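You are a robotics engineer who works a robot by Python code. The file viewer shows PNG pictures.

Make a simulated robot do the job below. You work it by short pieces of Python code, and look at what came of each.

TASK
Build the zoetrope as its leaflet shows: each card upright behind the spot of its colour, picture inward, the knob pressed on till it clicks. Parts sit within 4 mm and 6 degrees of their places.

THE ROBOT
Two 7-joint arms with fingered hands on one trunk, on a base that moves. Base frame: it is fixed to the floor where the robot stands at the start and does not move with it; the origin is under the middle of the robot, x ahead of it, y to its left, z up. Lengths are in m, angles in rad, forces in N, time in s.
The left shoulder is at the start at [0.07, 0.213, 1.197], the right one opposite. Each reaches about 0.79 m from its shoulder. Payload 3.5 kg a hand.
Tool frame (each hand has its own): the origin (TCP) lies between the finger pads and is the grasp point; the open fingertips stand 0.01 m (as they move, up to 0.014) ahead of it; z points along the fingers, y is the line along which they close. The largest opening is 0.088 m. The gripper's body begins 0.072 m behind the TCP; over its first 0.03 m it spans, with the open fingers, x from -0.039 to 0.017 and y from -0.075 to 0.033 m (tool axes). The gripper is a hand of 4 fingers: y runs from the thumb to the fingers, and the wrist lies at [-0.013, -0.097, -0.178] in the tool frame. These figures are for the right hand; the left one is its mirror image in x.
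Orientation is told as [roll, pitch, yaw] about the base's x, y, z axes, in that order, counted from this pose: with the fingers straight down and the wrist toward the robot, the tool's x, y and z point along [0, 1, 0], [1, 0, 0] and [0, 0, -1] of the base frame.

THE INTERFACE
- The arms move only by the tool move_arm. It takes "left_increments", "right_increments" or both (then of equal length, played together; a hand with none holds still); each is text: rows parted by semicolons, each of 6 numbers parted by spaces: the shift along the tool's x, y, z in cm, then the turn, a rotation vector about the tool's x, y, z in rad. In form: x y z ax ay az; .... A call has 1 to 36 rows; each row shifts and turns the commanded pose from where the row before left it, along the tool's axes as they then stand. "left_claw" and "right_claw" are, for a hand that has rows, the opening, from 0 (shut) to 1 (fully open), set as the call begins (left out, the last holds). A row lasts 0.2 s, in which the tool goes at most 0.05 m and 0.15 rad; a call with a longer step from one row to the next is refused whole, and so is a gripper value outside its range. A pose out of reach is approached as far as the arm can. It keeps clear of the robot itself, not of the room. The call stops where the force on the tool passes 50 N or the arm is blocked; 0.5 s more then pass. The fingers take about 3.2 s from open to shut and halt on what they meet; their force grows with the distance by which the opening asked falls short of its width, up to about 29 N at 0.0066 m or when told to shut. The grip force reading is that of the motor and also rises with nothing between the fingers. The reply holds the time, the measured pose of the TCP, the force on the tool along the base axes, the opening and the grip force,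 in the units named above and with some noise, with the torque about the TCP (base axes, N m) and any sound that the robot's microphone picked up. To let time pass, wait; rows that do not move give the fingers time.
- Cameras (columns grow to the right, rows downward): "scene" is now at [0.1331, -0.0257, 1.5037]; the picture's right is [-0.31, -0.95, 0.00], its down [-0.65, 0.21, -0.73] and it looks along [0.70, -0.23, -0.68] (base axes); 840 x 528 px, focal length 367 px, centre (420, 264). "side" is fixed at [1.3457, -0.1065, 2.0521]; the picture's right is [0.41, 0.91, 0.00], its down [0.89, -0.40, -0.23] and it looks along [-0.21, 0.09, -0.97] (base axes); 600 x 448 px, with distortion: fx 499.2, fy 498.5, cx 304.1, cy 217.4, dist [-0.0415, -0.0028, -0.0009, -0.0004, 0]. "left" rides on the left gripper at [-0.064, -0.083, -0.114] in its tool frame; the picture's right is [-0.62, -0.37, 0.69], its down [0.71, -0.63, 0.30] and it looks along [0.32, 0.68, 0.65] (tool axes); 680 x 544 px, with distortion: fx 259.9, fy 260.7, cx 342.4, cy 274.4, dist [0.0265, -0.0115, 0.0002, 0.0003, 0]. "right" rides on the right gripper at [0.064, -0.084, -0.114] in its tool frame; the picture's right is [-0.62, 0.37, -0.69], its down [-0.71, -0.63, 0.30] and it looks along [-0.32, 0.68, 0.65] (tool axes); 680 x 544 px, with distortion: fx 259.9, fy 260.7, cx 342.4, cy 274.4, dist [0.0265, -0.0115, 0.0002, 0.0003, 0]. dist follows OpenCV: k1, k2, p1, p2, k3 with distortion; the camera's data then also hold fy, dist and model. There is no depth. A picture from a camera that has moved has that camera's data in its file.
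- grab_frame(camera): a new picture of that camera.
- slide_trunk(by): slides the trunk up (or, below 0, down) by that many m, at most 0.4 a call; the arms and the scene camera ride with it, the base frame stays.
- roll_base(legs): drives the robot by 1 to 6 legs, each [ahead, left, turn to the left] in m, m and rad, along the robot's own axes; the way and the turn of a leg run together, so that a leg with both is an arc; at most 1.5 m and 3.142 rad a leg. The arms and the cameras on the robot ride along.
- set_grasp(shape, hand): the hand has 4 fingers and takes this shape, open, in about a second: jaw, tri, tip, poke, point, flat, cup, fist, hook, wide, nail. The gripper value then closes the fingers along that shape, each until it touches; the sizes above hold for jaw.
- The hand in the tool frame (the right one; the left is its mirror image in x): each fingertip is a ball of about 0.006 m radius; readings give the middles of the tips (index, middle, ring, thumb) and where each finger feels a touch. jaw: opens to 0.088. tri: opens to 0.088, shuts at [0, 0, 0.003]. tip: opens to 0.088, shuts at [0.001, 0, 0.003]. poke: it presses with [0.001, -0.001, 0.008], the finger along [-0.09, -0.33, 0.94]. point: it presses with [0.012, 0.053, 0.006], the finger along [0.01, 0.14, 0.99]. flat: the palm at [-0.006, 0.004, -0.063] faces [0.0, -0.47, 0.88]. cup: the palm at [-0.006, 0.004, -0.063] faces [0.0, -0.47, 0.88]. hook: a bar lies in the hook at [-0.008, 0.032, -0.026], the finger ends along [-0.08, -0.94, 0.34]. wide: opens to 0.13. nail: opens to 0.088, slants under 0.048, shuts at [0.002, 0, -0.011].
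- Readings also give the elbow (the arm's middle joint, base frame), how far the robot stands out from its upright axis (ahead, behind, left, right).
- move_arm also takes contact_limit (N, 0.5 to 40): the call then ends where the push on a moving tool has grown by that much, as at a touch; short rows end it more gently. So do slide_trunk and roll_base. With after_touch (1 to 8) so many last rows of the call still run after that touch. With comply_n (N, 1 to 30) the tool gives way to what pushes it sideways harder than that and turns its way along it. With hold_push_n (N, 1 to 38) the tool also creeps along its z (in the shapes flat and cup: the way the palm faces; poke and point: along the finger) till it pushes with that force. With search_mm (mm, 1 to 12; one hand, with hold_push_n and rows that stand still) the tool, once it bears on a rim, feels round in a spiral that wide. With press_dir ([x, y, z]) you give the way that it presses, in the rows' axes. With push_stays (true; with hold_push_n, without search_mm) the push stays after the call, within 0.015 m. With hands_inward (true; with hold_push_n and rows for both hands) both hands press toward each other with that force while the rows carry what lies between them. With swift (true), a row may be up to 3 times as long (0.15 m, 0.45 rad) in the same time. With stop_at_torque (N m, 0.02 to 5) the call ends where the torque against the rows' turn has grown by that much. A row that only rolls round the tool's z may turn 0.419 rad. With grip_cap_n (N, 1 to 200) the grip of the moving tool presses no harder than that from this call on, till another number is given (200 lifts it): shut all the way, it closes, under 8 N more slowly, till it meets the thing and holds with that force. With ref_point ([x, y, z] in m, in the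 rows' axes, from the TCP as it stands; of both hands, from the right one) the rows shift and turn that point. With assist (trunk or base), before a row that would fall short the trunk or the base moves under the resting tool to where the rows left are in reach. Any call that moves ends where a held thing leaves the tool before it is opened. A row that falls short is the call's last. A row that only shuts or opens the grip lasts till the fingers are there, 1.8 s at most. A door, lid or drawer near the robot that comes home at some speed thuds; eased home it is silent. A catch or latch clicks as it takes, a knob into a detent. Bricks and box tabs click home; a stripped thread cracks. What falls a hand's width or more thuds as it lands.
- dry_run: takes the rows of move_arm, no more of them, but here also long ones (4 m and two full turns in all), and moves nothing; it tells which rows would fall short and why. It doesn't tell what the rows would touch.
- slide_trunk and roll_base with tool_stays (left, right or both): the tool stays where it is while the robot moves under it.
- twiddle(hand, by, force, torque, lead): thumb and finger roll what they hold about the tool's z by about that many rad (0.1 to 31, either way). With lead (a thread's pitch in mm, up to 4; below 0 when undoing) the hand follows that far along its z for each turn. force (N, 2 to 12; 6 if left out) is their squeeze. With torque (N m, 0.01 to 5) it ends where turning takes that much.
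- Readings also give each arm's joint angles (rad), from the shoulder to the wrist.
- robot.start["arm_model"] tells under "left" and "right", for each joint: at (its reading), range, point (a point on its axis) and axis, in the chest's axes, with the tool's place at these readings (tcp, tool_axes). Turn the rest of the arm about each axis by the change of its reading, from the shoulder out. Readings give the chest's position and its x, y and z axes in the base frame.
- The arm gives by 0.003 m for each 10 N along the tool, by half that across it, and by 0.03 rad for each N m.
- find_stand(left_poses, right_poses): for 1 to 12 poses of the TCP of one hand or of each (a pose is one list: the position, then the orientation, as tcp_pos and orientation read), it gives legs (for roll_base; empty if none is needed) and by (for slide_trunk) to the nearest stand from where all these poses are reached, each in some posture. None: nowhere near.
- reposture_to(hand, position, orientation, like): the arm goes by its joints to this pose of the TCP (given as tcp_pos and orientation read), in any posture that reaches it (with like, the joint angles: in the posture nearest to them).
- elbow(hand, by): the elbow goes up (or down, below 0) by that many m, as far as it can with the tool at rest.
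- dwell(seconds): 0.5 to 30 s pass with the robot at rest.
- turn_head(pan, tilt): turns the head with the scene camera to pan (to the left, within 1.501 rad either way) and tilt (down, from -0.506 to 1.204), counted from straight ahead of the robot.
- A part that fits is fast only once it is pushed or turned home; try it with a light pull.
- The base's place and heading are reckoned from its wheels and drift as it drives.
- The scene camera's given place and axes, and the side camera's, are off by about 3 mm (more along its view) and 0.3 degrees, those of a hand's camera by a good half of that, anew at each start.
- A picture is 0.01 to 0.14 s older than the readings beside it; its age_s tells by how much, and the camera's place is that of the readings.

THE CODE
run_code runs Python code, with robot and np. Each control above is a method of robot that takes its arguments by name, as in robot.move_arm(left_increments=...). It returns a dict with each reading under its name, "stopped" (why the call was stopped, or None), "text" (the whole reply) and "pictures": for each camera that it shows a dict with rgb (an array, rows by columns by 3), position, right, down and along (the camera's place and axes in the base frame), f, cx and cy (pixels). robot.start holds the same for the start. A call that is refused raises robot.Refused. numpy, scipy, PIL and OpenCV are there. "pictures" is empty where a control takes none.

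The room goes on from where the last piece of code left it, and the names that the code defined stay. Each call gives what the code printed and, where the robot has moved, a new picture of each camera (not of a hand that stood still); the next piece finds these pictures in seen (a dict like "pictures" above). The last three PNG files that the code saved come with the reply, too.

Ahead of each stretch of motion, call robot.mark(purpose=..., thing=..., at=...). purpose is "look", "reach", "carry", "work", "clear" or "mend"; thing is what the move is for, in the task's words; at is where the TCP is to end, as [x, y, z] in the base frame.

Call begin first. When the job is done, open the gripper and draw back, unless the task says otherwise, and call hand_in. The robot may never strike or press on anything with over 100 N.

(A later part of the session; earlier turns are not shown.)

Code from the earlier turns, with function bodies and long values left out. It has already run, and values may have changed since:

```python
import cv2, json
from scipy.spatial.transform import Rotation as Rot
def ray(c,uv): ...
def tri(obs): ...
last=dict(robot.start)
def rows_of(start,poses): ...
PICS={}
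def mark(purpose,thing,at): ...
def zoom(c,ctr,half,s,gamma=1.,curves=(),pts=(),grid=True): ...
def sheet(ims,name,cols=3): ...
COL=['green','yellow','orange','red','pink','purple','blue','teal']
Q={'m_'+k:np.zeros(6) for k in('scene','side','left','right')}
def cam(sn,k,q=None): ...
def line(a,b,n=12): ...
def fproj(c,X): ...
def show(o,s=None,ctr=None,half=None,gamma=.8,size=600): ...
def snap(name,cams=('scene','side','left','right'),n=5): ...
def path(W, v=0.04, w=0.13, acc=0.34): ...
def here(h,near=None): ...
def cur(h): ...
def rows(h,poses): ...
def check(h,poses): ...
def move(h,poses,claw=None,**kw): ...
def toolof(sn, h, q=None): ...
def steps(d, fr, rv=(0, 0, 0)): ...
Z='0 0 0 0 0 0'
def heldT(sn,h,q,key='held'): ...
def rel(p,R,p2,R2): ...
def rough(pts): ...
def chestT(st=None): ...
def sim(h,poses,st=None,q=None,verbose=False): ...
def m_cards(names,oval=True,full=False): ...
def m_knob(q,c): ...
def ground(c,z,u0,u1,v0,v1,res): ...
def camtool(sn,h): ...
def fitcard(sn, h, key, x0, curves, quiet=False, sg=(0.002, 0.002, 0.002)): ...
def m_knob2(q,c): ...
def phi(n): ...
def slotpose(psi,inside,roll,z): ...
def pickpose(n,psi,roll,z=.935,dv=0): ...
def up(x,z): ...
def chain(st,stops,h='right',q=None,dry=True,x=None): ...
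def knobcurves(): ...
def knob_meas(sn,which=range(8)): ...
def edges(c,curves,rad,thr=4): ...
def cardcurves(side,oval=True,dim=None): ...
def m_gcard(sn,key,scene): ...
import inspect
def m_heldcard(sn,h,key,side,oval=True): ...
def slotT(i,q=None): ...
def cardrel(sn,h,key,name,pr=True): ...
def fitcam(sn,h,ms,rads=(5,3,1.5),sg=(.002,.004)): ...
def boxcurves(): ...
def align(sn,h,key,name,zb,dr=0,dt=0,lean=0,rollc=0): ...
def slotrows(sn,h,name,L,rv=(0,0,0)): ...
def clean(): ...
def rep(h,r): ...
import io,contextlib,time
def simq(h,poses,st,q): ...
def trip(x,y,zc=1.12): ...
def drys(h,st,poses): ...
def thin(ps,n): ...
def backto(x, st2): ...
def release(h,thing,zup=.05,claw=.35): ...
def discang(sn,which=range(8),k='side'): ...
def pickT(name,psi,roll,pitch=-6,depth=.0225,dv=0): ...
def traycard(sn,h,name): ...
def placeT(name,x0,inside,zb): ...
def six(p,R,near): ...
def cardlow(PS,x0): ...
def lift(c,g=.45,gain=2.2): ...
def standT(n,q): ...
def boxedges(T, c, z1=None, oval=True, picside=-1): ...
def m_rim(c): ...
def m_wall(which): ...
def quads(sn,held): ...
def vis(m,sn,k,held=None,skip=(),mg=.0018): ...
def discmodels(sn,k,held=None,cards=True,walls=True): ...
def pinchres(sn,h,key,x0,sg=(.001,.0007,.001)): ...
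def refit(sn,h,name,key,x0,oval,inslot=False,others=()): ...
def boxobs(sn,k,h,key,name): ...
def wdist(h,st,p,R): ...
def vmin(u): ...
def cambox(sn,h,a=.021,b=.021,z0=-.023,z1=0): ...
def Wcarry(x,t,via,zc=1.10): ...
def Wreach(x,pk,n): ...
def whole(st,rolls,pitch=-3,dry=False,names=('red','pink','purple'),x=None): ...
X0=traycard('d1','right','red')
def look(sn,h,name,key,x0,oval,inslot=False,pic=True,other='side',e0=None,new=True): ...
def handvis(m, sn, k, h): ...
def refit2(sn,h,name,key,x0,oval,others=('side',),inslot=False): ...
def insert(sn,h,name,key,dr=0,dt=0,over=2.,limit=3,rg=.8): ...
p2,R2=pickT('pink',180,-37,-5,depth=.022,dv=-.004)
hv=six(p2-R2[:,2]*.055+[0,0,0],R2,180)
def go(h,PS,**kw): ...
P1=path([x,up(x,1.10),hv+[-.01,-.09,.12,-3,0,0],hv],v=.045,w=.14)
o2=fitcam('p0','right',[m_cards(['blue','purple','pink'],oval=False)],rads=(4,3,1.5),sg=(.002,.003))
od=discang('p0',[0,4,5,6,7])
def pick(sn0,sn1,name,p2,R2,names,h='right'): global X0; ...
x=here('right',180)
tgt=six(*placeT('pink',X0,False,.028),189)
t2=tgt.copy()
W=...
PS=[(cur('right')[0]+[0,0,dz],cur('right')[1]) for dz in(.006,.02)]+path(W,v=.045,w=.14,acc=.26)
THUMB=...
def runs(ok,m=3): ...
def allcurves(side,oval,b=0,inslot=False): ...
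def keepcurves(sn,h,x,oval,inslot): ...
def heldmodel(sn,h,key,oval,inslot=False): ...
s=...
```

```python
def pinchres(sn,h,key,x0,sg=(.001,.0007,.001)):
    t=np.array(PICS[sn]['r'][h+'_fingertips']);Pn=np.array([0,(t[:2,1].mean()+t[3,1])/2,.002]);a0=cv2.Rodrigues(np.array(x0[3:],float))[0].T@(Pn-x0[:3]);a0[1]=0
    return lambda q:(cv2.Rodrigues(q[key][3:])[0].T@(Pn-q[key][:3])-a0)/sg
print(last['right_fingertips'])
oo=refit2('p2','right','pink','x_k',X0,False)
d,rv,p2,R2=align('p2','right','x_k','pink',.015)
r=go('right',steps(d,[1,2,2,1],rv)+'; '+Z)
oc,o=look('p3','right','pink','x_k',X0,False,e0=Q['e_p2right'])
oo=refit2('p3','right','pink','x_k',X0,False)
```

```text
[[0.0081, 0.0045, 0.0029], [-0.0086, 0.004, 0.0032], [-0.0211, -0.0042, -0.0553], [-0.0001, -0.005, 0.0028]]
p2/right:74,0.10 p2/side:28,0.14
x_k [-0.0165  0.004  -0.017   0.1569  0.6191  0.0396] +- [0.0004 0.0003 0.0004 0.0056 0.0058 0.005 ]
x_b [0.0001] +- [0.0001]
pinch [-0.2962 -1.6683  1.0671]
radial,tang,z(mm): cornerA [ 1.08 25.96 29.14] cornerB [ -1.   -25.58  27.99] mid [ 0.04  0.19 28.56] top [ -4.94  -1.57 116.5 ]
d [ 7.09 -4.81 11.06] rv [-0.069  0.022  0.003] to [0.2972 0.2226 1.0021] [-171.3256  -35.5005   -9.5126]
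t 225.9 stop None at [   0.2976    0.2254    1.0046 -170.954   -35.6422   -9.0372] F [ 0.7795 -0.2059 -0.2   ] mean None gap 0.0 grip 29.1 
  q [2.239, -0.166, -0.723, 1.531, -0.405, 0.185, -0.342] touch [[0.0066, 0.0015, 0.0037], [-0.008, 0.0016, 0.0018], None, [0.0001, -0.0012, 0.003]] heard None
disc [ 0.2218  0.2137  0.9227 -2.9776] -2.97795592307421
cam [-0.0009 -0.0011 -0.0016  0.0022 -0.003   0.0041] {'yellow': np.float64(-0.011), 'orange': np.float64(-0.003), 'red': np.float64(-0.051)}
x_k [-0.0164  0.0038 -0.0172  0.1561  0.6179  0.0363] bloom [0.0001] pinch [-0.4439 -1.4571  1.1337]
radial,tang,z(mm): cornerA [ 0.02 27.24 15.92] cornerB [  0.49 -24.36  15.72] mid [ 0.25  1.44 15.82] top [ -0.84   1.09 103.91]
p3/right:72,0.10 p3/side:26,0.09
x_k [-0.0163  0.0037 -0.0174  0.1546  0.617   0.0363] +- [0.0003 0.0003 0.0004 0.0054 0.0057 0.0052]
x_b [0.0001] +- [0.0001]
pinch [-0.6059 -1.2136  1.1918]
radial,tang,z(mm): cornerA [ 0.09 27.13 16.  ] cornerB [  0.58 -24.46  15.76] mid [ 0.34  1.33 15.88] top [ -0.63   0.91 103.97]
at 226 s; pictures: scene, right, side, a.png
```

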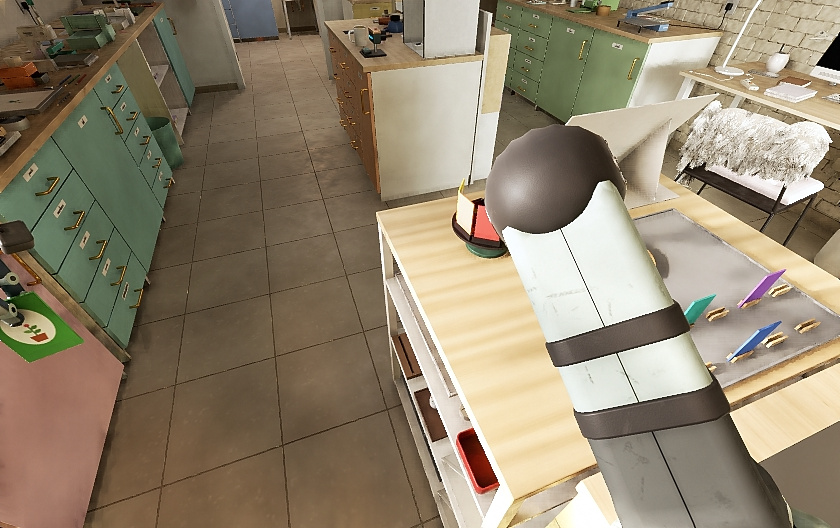

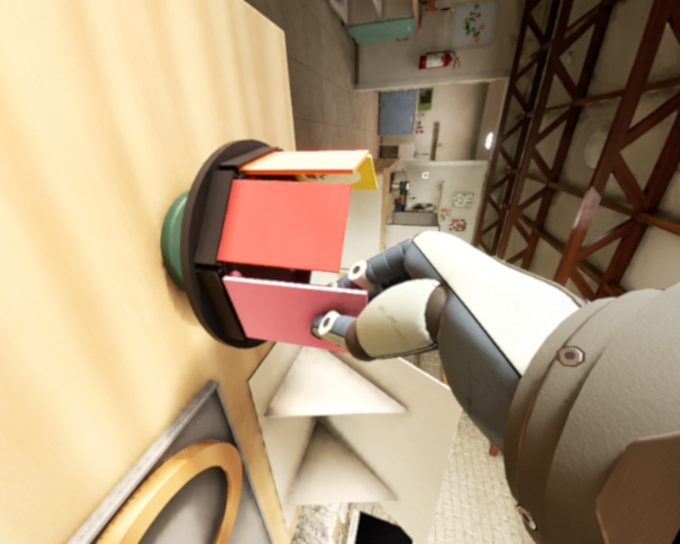

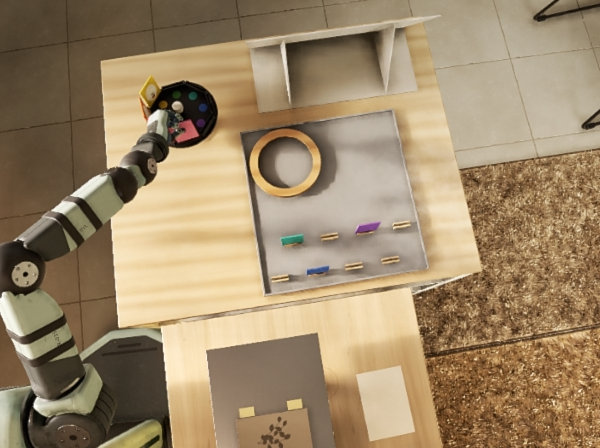

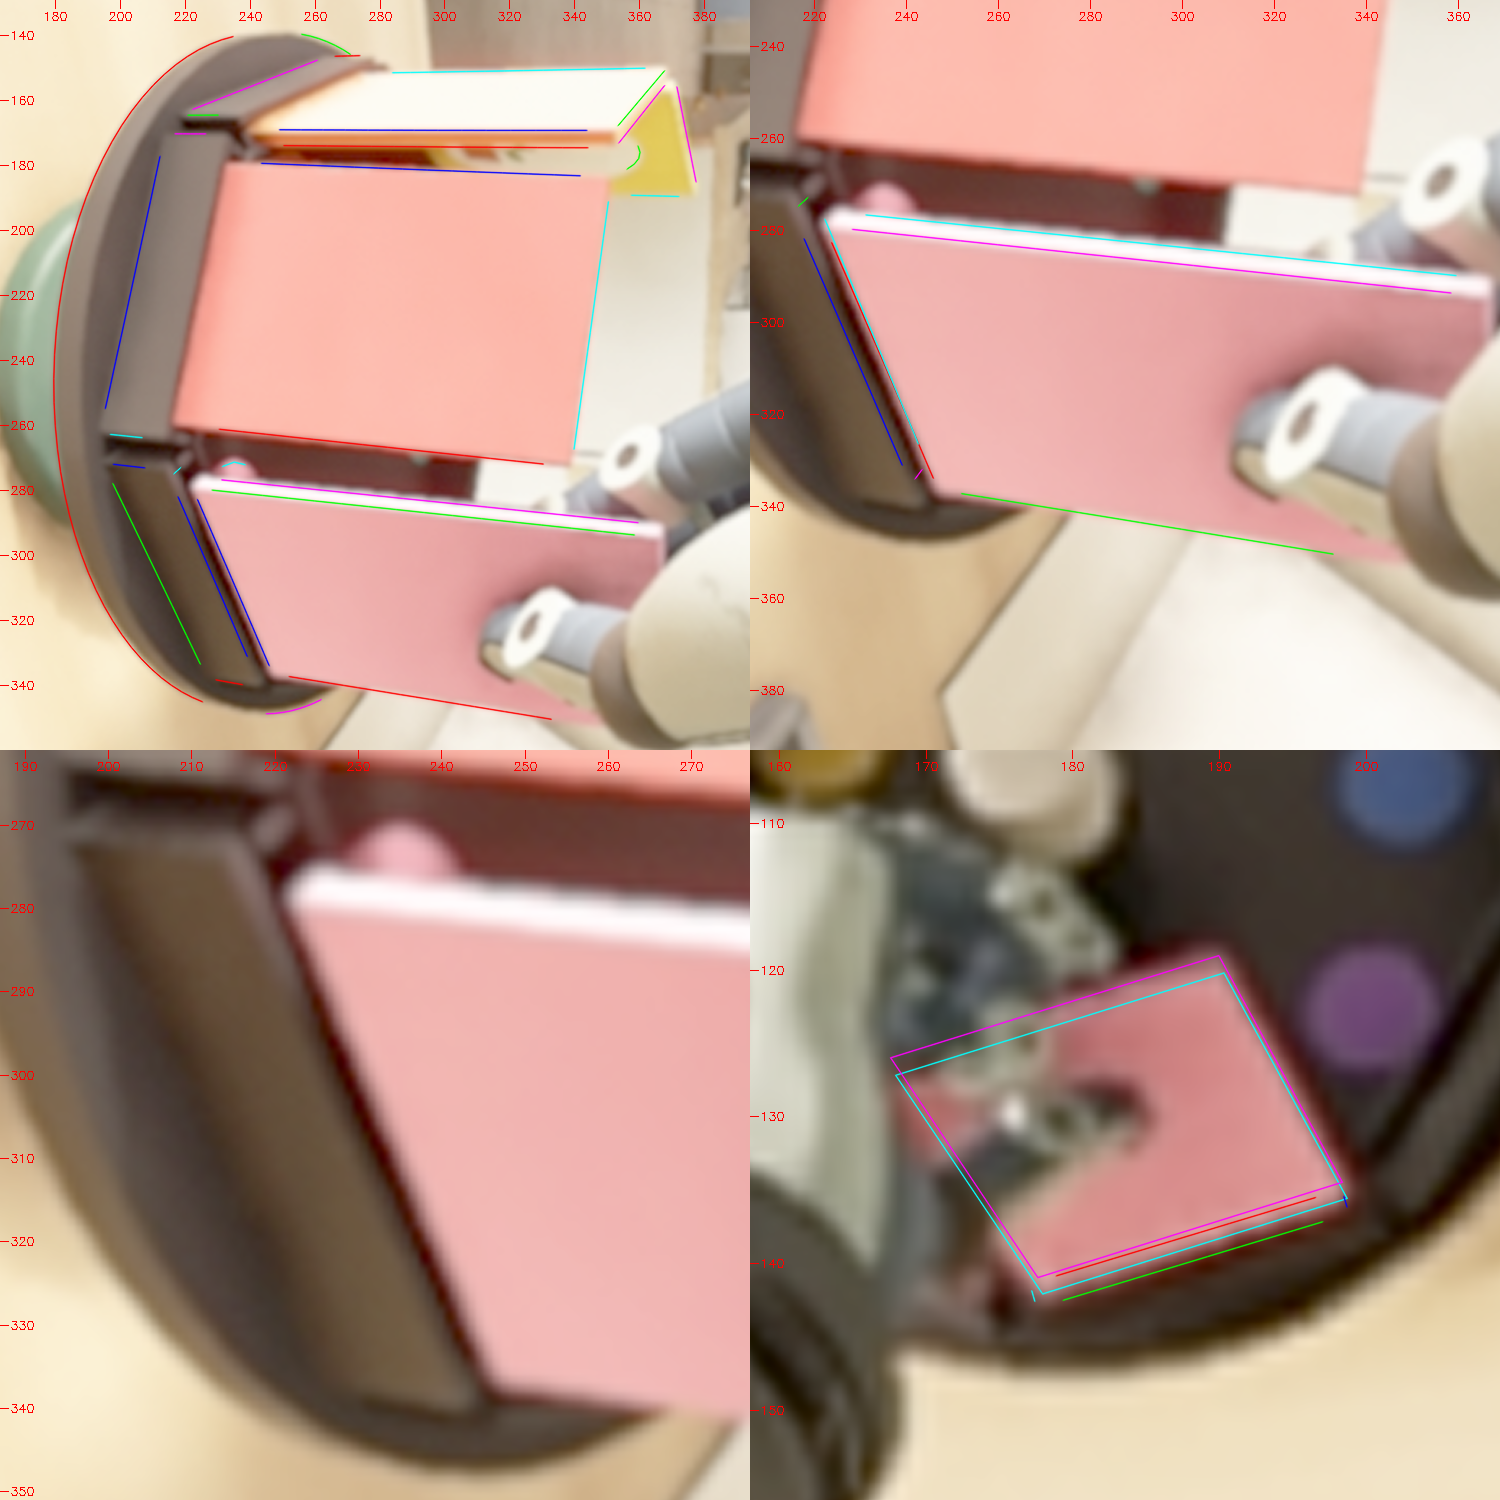

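```python
def intool(sn,h,n,dz):
    pt,Rt=toolof(sn,h);p,R=standT(n,Q);return [(C@R.T+p+[0,0,dz]-pt)@Rt for C in boxcurves()]
RB=intool('p3','right','red',.0172);print(np.round(RB[0][:2]*1e3,1),np.round(RB[1][:2]*1e3,1))
ims=[]
for sn,k,half in(('y6','scene',28),('y6','right',70),('p3','side',22),('o3','side',22),('y5','scene',28),('p3','right',70)):
    pt,Rt=toolof(sn,'right');c=cam(sn,k);ctr=fproj(c,(pt+Rt@[0,.015,-.03])[None])[0]
    ims.append(zoom(c,ctr,half,280/half,.8,curves=[np.linspace(C[0],C[1],10)@Rt.T+pt for C in RB]))
sheet(ims,'a.png',3)
```

```text
[[ 38.6  53.4 -49.8]
 [  9.   14.  -34.3]] [[ 40.2  51.5 -51.5]
 [ 10.6  12.1 -36. ]]
at 226 s; pictures: a.png
```

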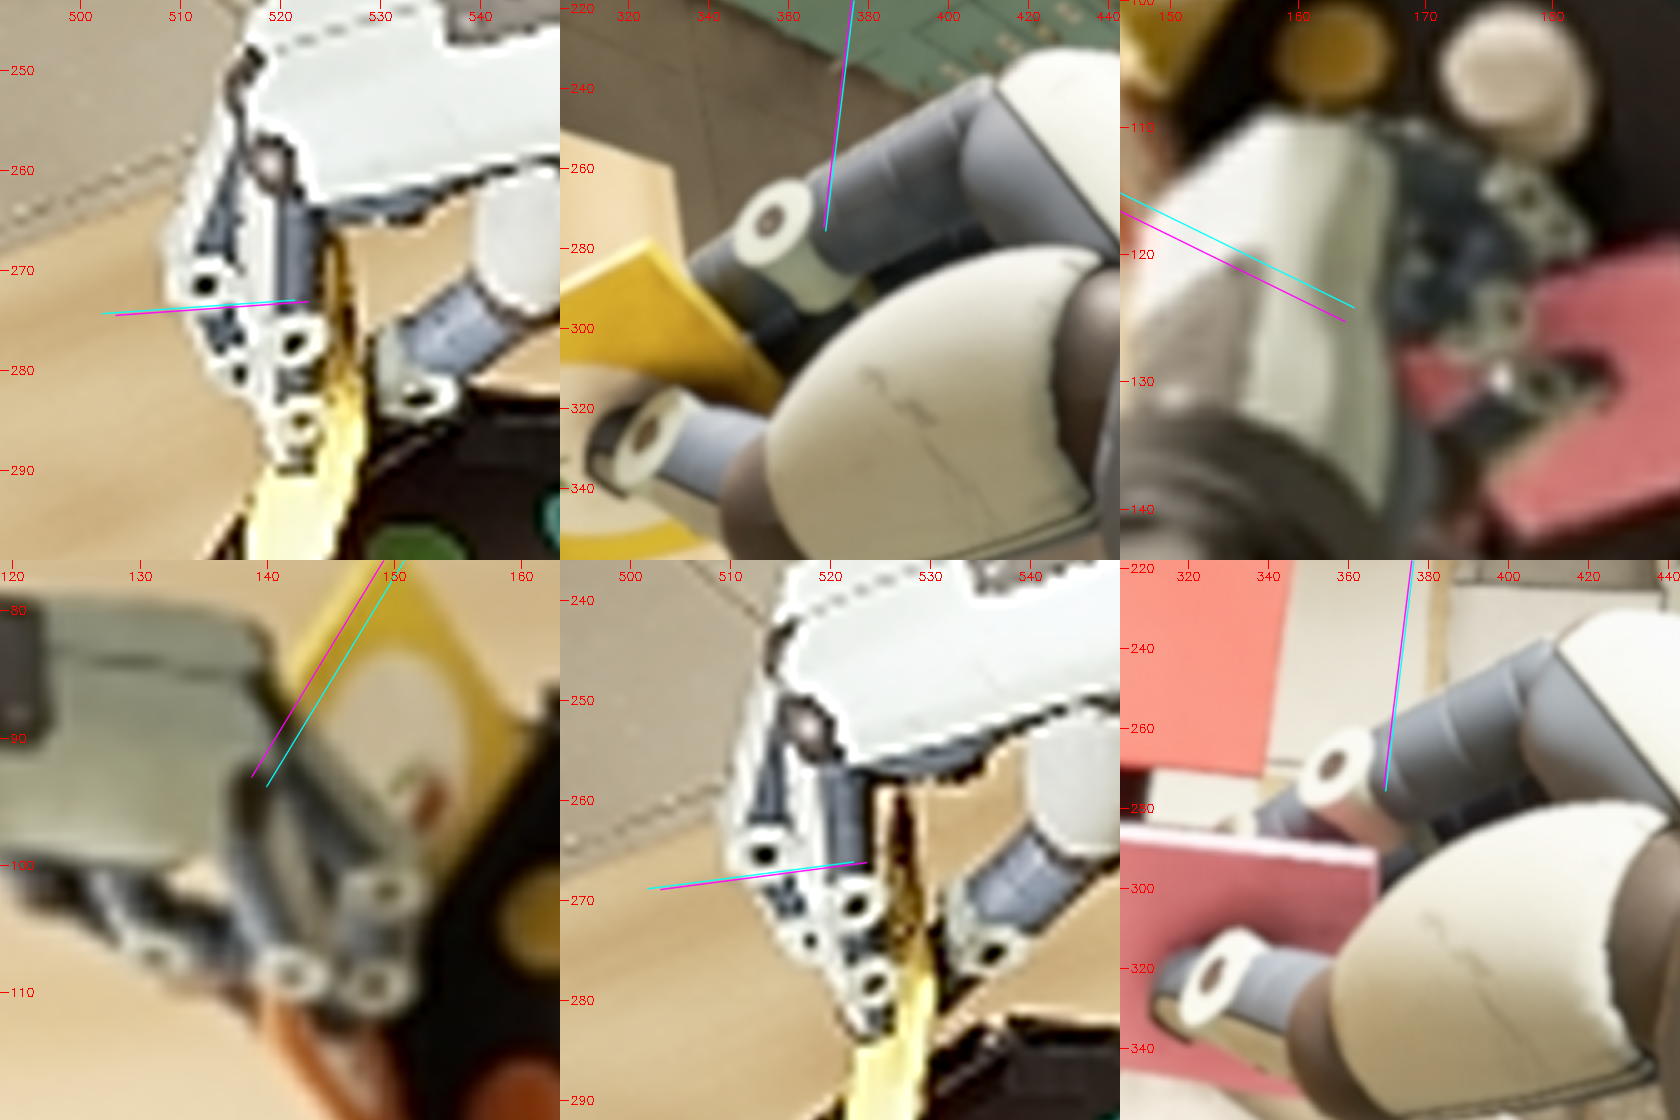

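```python
def ctool(sn,k,h='right'):
    c=cam(sn,k);pt,Rt=toolof(sn,h);c['position']=Rt.T@(c['position']-pt)
    for a in('right','down','along'): c[a]=Rt.T@c[a]
    return c
cr,cs,co,cp=ctool('y6','right'),ctool('y6','scene'),ctool('o3','side'),ctool('p3','side')
print(cs['position'],co['position'],cp['position'])
print('index PIP +x face',tri([(cr,(355.3,273)),(cs,(521.3,277))]))
print('thumb IP',tri([(cr,(324.7,327.3)),(cs,(533.7,283))]))
for uv in((519,259.5),(521.3,277),(522.3,285.5),(512.5,271.5),(516,280.3),(516,251)):
    o_,v_=ray(cs,uv);print(uv,[np.round((o_+v_*(x-o_[0])/v_[0])*1e3,1) for x in(.02,.015,.01,0,-.005)])
for uv in((149.5,102),(148.5,109.5),(142,108.5)):
    o_,v_=ray(co,uv);print('side',uv,[np.round((o_+v_*(x-o_[0])/v_[0])*1e3,1) for x in(.005,0,-.015)])
print(PICS['y6']['r']['right_fingertips'],last['right_fingertips'])
```

```text
[ 0.5091  0.1677 -0.4831] [-0.8414  0.3816 -0.8072] [-0.7188 -0.3845 -0.8496]
index PIP +x face (array([ 0.0142,  0.013 , -0.029 ]), [array([0.4, 0.1]), array([0. , 0.1])])
thumb IP (array([ 0.0063, -0.0151, -0.0129]), [array([-0.2, -0. ]), array([-0. , -0.1])])
(519, 259.5) [array([ 20. ,  30.2, -73.7]), array([ 15. ,  28.8, -69.5]), array([ 10. ,  27.4, -65.4]), array([  0. ,  24.6, -57. ]), array([ -5. ,  23.2, -52.8])]
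(521.3, 277) [array([ 20. ,  14.9, -34.6]), array([ 15. ,  13.3, -30. ]), array([ 10. ,  11.7, -25.4]), array([  0. ,   8.6, -16.3]), array([ -5. ,   7.1, -11.7])]
(522.3, 285.5) [array([ 20. ,   7.1, -14.3]), array([15. ,  5.5, -9.5]), array([10. ,  3.8, -4.7]), array([0. , 0.6, 4.8]), array([-5. , -1.1,  9.6])]
(512.5, 271.5) [array([ 20. ,  33.2, -43.8]), array([ 15. ,  31.9, -39.3]), array([ 10. ,  30.5, -34.8]), array([  0. ,  27.7, -25.8]), array([ -5. ,  26.4, -21.4])]
(516, 280.3) [array([ 20. ,  21.5, -24.3]), array([ 15. ,  20. , -19.6]), array([ 10. ,  18.5, -14.9]), array([ 0. , 15.5, -5.5]), array([-5. , 14. , -0.8])]
(516, 251) [array([ 20. ,  40.3, -90.9]), array([ 15. ,  39. , -86.9]), array([ 10. ,  37.7, -82.9]), array([  0. ,  35.1, -74.9]), array([ -5. ,  33.8, -70.9])]
side (149.5, 102) [array([ 5. , 22.3, -5.7]), array([  0. ,  24.4, -10.4]), array([-15. ,  30.8, -24.6])]
side (148.5, 109.5) [array([ 5. ,  8.9, 15.2]), array([-0. , 11.1, 10.3]), array([-15. ,  17.7,  -4.3])]
side (142, 108.5) [array([ 5. , -2.5,  5.7]), array([ 0. , -0.3,  0.9]), array([-15. ,   6.5, -13.5])]
[[0.0071, 0.0009, 0.0032], [-0.0077, 0.0022, 0.0027], [-0.0208, -0.0036, -0.0554], [-0.0004, -0.0084, 0.0007]] [[0.0073, 0.0033, 0.0033], [-0.007, 0.0049, 0.003], [-0.0211, -0.0042, -0.0553], [-0.0001, -0.005, 0.0028]]
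at 226 s; pictures: none, as the robot has not moved
```

```python
def insert2(sn,h,name,key,ZT,dr=0,dt=0,limit=3,rg=.8):
    pt,Rt=toolof(sn,h);ps,Rs=slotT(COL.index(name))
    with contextlib.redirect_stdout(io.StringIO()): rv=align(sn,h,key,name,0)[1]*rg
    x=Q[key];foot=x[:3]+cv2.Rodrigues(x[3:])[0]@[0,0,Q['x_dim'][2]];P=[]
    for z,tl in ZT+ZT[-1:]*2:
        R2=Rot.from_rotvec(-tl*Rt.T@Rs[:,0]).as_matrix()@Rot.from_rotvec(rv).as_matrix();P.append((Rt.T@(ps+Rs@np.array([dr,dt,z])*1e-3-pt)-R2@foot,R2))
    return P
P=insert2('p3','right','pink','x_k',[(15,.02),(14,.03),(12.8,.03),(11.5,.03),(10,.035),(8,.048),(6,.06),(4.5,.065)],dt=-.1)
RB=intool('p3','right','red',0)
for p,R in P: print(np.round(R.T@(RB[0][1]-p)*1e3,1))
r=go('right',rows_of((np.zeros(3),np.eye(3)),P),contact_limit=3)
oc,o=look('p4','right','pink','x_k',X0,False,inslot=True,e0=Q['e_p3right'])
print(np.round(intool('p4','right','red',0)[0][1]*1e3,1))
```

```text
[ 19.3  12.  -20.7]
[ 19.5  12.2 -21.7]
[ 18.8  12.3 -22.7]
[ 18.1  12.5 -23.8]
[ 17.7  12.7 -25.1]
[ 17.6  13.  -27. ]
[ 17.6  13.3 -28.8]
[ 17.2  13.5 -30.2]
[ 17.2  13.5 -30.2]
[ 17.2  13.5 -30.2]
t 227.8 stop stopped in row 7 (right hand): the force on the tool changed by as much as was asked; the commanded pose now lies on the row's line, as far along as the tool got at [   0.2974    0.2248    1.0002 -171.8301  -33.0186   -9.7857] F [1.3587 1.5013 1.4   ] mean None gap 0.0 grip 28.8 
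  q [2.239, -0.14, -0.71, 1.522, -0.421, 0.183, -0.326] touch [[0.0067, 0.001, 0.0031], [-0.0081, 0.0026, 0.0021], None, [0.0007, -0.0027, 0.0033]] heard None
disc [ 0.2214  0.2135  0.9227 -2.9662] -2.977624754482142
cam [-0.0016 -0.0002  0.0008  0.0077 -0.0098  0.0033] {'yellow': np.float64(-0.01), 'orange': np.float64(-0.004), 'red': np.float64(0.014)}
x_k [-0.0163  0.0058 -0.0141  0.2803  0.7171  0.0204] bloom [-0.0001] pinch [-1.253  -0.8832 -0.6634]
radial,tang,z(mm): cornerA [ 8.96 15.73  8.36] cornerB [  7.15 -35.38  15.18] mid [ 8.06 -9.82 11.77] top [-3.23  2.12 98.32]
[ 20.4   7.1 -24.5]
at 228 s; pictures: scene, right, side, a.png
```

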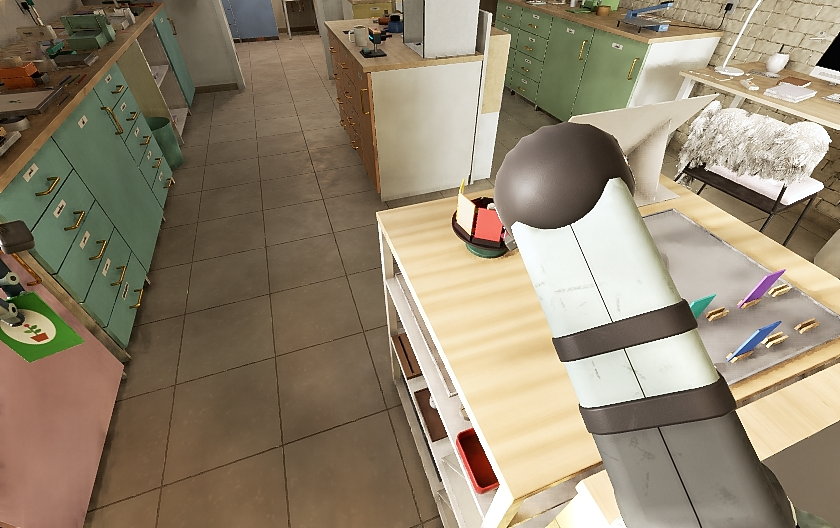

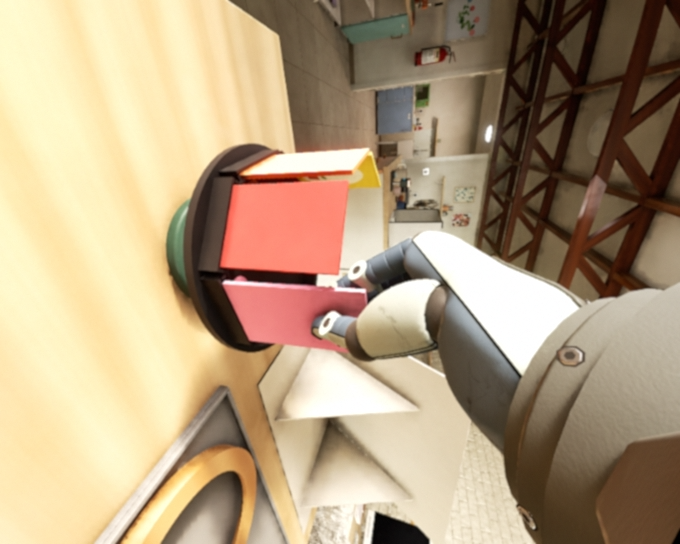

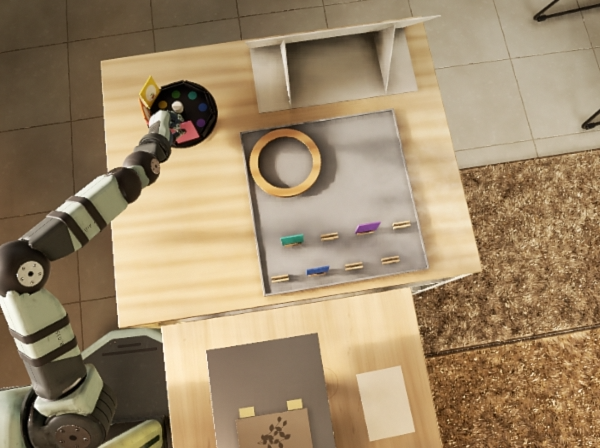

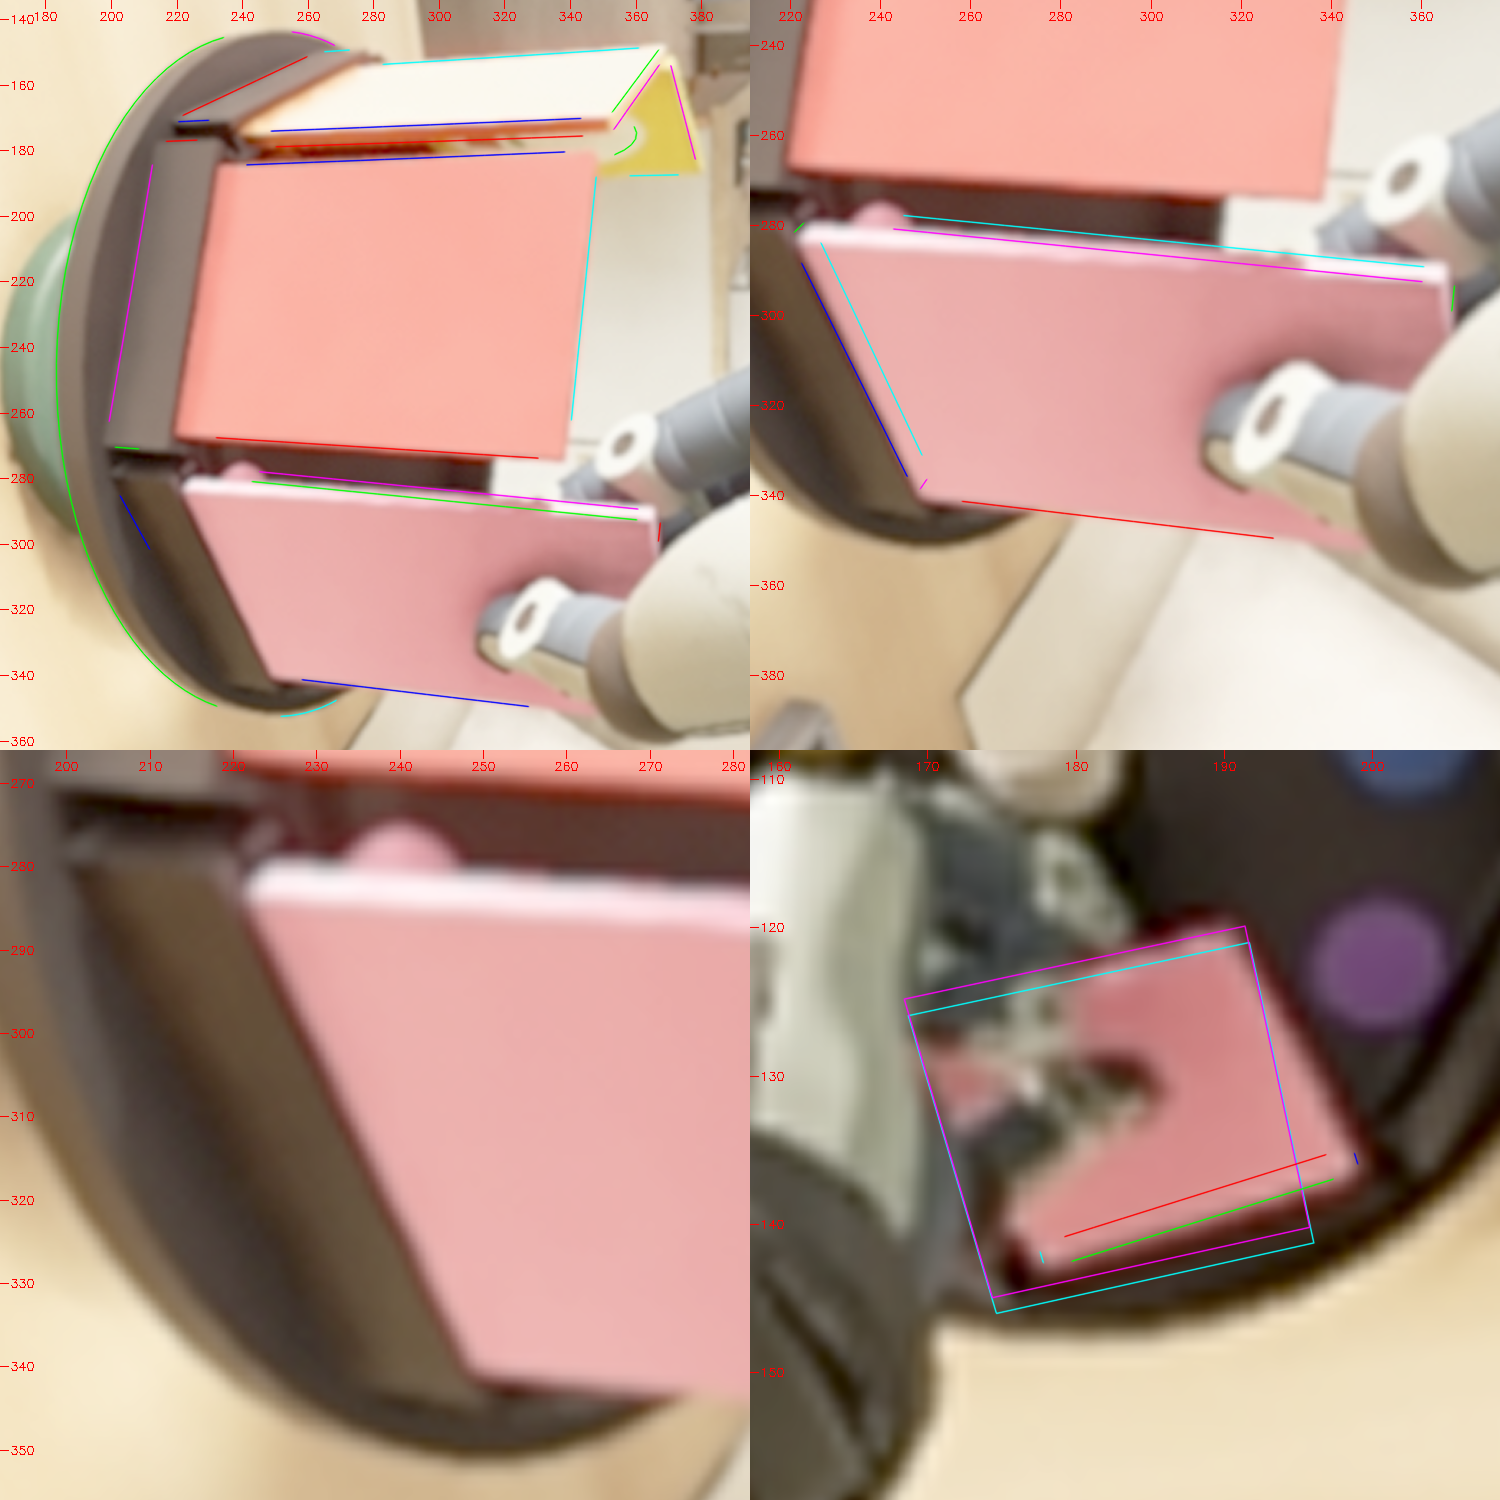

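```python
XK=np.array([-.0163,.0037,-.0174,.155,.60,.036])
oc,o=look('p4','right','pink','x_k',XK,False,inslot=False,e0=Q['e_p4right'],new=False)
oo=refit2('p4','right','pink','x_k',XK,False)
print(last['right_force'],last['right_torque'],last['right_fingertips'])
```

```text
disc [ 0.2214  0.2135  0.9227 -2.9665] -2.9662212991623034
cam [-0.0017 -0.0003  0.0009  0.0079 -0.0103  0.0029] {'yellow': np.float64(-0.011), 'orange': np.float64(-0.005), 'red': np.float64(0.014)}
x_k [-0.0157  0.0042 -0.0183  0.1705  0.5772  0.0265] bloom [0.0001] pinch [-0.4204 -1.249   0.3992]
radial,tang,z(mm): cornerA [ 1.25 25.71 13.36] cornerB [  0.69 -25.88  13.08] mid [ 0.97 -0.09 13.22] top [ -1.06  -0.55 101.3 ]
p4/right:76,0.11 p4/side:25,0.14
x_k [-0.0157  0.0043 -0.0182  0.1711  0.5774  0.0273] +- [0.0002 0.0003 0.0003 0.0041 0.0034 0.0036]
x_b [0.0001] +- [0.0001]
pinch [-0.3865 -1.2861  0.3742]
radial,tang,z(mm): cornerA [ 1.27 25.73 13.33] cornerB [  0.66 -25.86  13.06] mid [ 0.97 -0.06 13.19] top [ -1.09  -0.51 101.27]
[1.7, 1.1, 1.4] [0.02, -0.03, 0.02] [[0.0073, 0.0033, 0.0033], [-0.007, 0.0049, 0.003], [-0.0211, -0.0042, -0.0553], [-0.0001, -0.005, 0.0028]]
at 228 s; pictures: a.png
```

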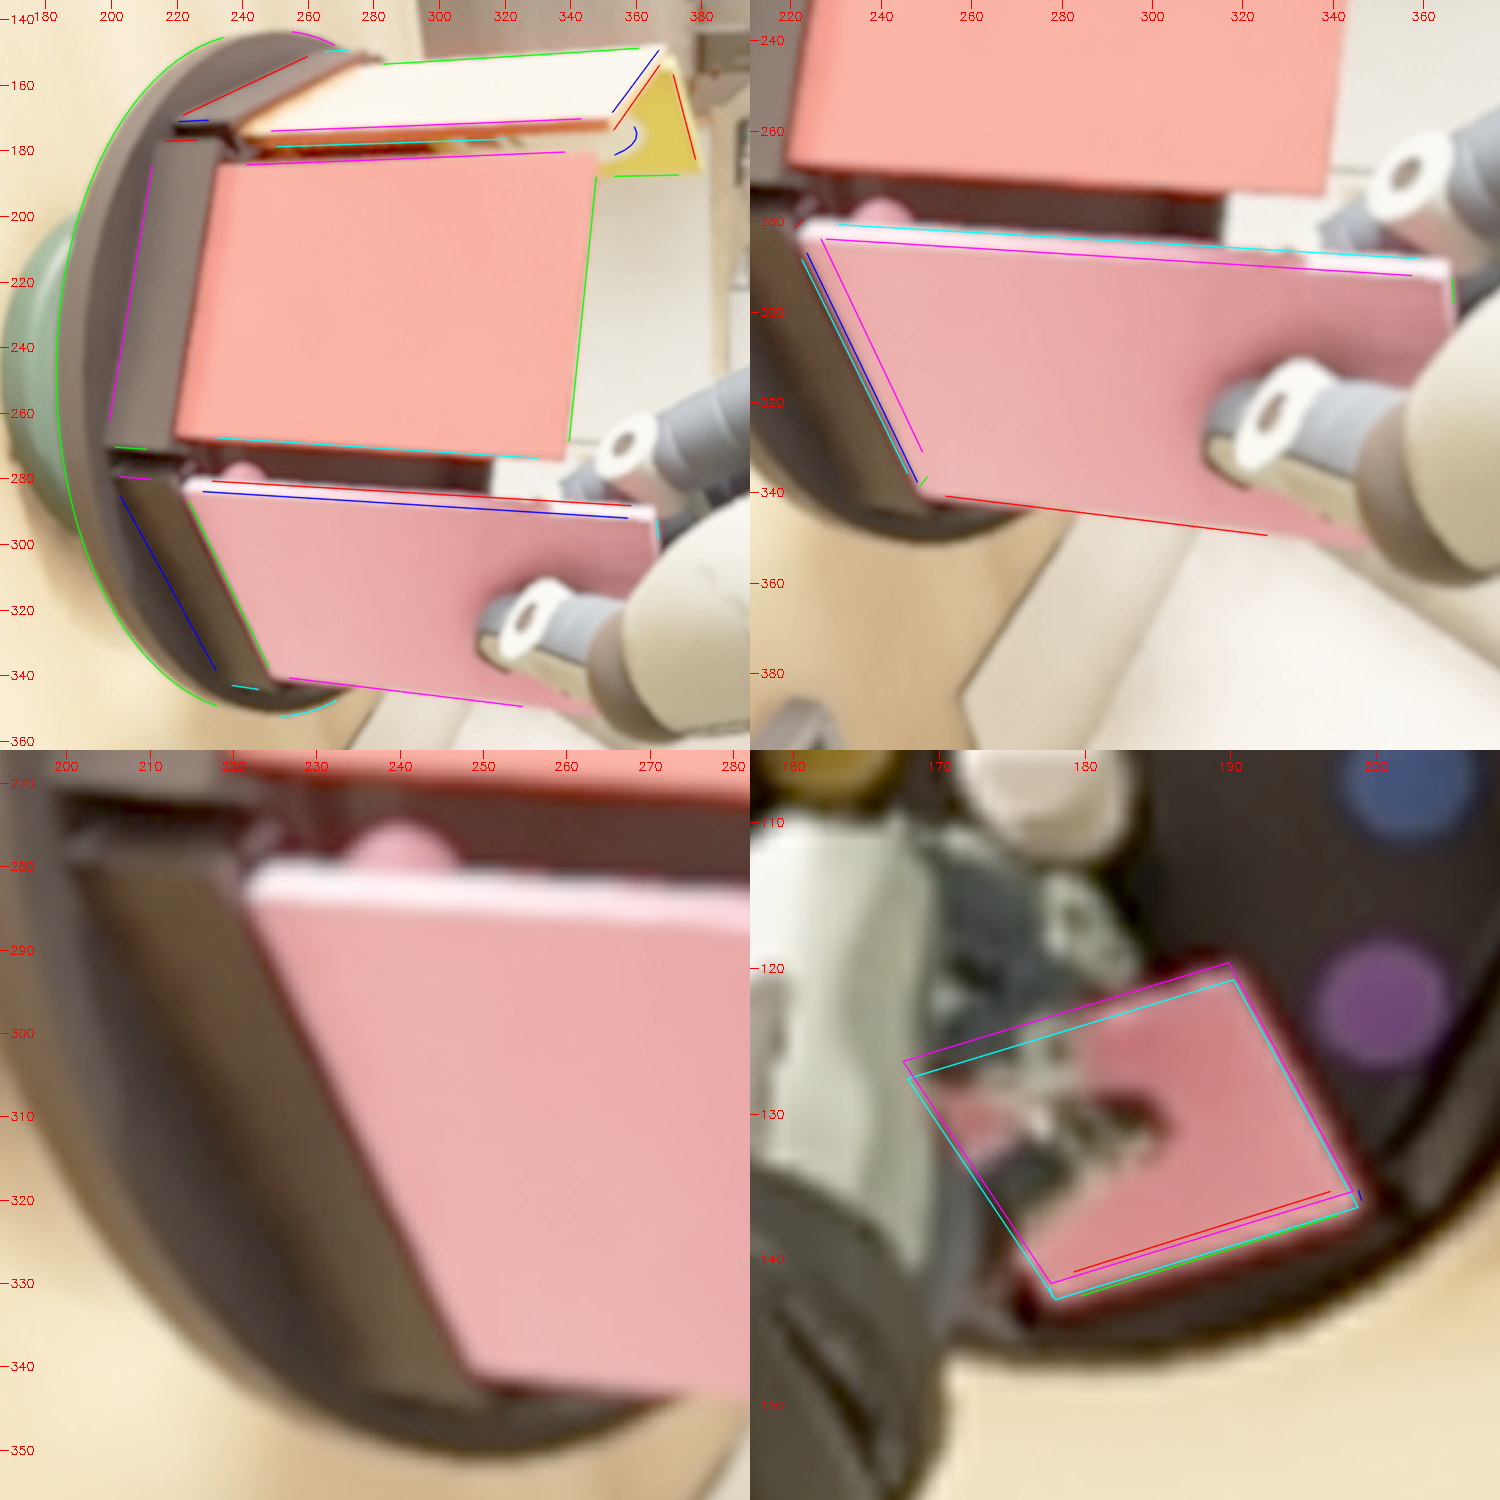

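```python
d,rv,p2,R2=align('p4','right','x_k','pink',.0148,dr=-.0001)
mark('mend','pink card',p2)
r=go('right',steps(d,[1,1],rv)+'; '+Z)
XK=Q['x_k'].copy()
oc,o=look('p5','right','pink','x_k',XK,False,e0=Q['e_p3right'])
oo=refit2('p5','right','pink','x_k',XK,False);print(np.round(intool('p5','right','red',0)[0][1]*1e3,1))
```

```text
d [-1.23 -0.27 -1.19] rv [-0.026  0.005  0.004] to [0.2966 0.2237 1.0014] [-171.492   -33.045   -10.5384]
t 229.2 stop None at [   0.3001    0.2247    1.0011 -171.983   -32.2053  -11.3294] F [ 0.3288 -0.8438  0.6   ] mean None gap 0.0 grip 29.0 
  q [2.248, -0.124, -0.71, 1.538, -0.445, 0.215, -0.346] touch [[0.0064, 0.0017, 0.0027], [-0.0086, 0.0016, 0.0024], None, [-0.0003, -0.0015, 0.0023]] heard None
disc [ 0.2214  0.2136  0.9227 -2.9691] -2.966529816350895
cam [-0.0008 -0.0015  0.0013  0.007  -0.0103  0.0032] {'yellow': np.float64(-0.011), 'orange': np.float64(-0.002), 'red': np.float64(0.012)}
x_k [-0.0156  0.0041 -0.0183  0.1707  0.5775  0.0249] bloom [0.0001] pinch [-0.0782 -1.0084  0.0151]
radial,tang,z(mm): cornerA [ 1.16 25.63 13.43] cornerB [  1.57 -25.96  13.92] mid [ 1.36 -0.16 13.67] top [  1.41   0.67 101.77]
p5/right:77,0.08 p5/side:23,0.19
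x_k [-0.0158  0.0043 -0.018   0.1721  0.5787  0.0254] +- [0.0002 0.0003 0.0004 0.0041 0.0034 0.0034]
x_b [0.0001] +- [0.0001]
pinch [ 0.1185 -1.2788 -0.0801]
radial,tang,z(mm): cornerA [ 1.07 25.76 13.3 ] cornerB [  1.44 -25.84  13.85] mid [ 1.25 -0.04 13.57] top [  1.18   0.9  101.67]
[ 21.8   9.7 -23.6]
at 229 s; pictures: scene, side, a.png
```

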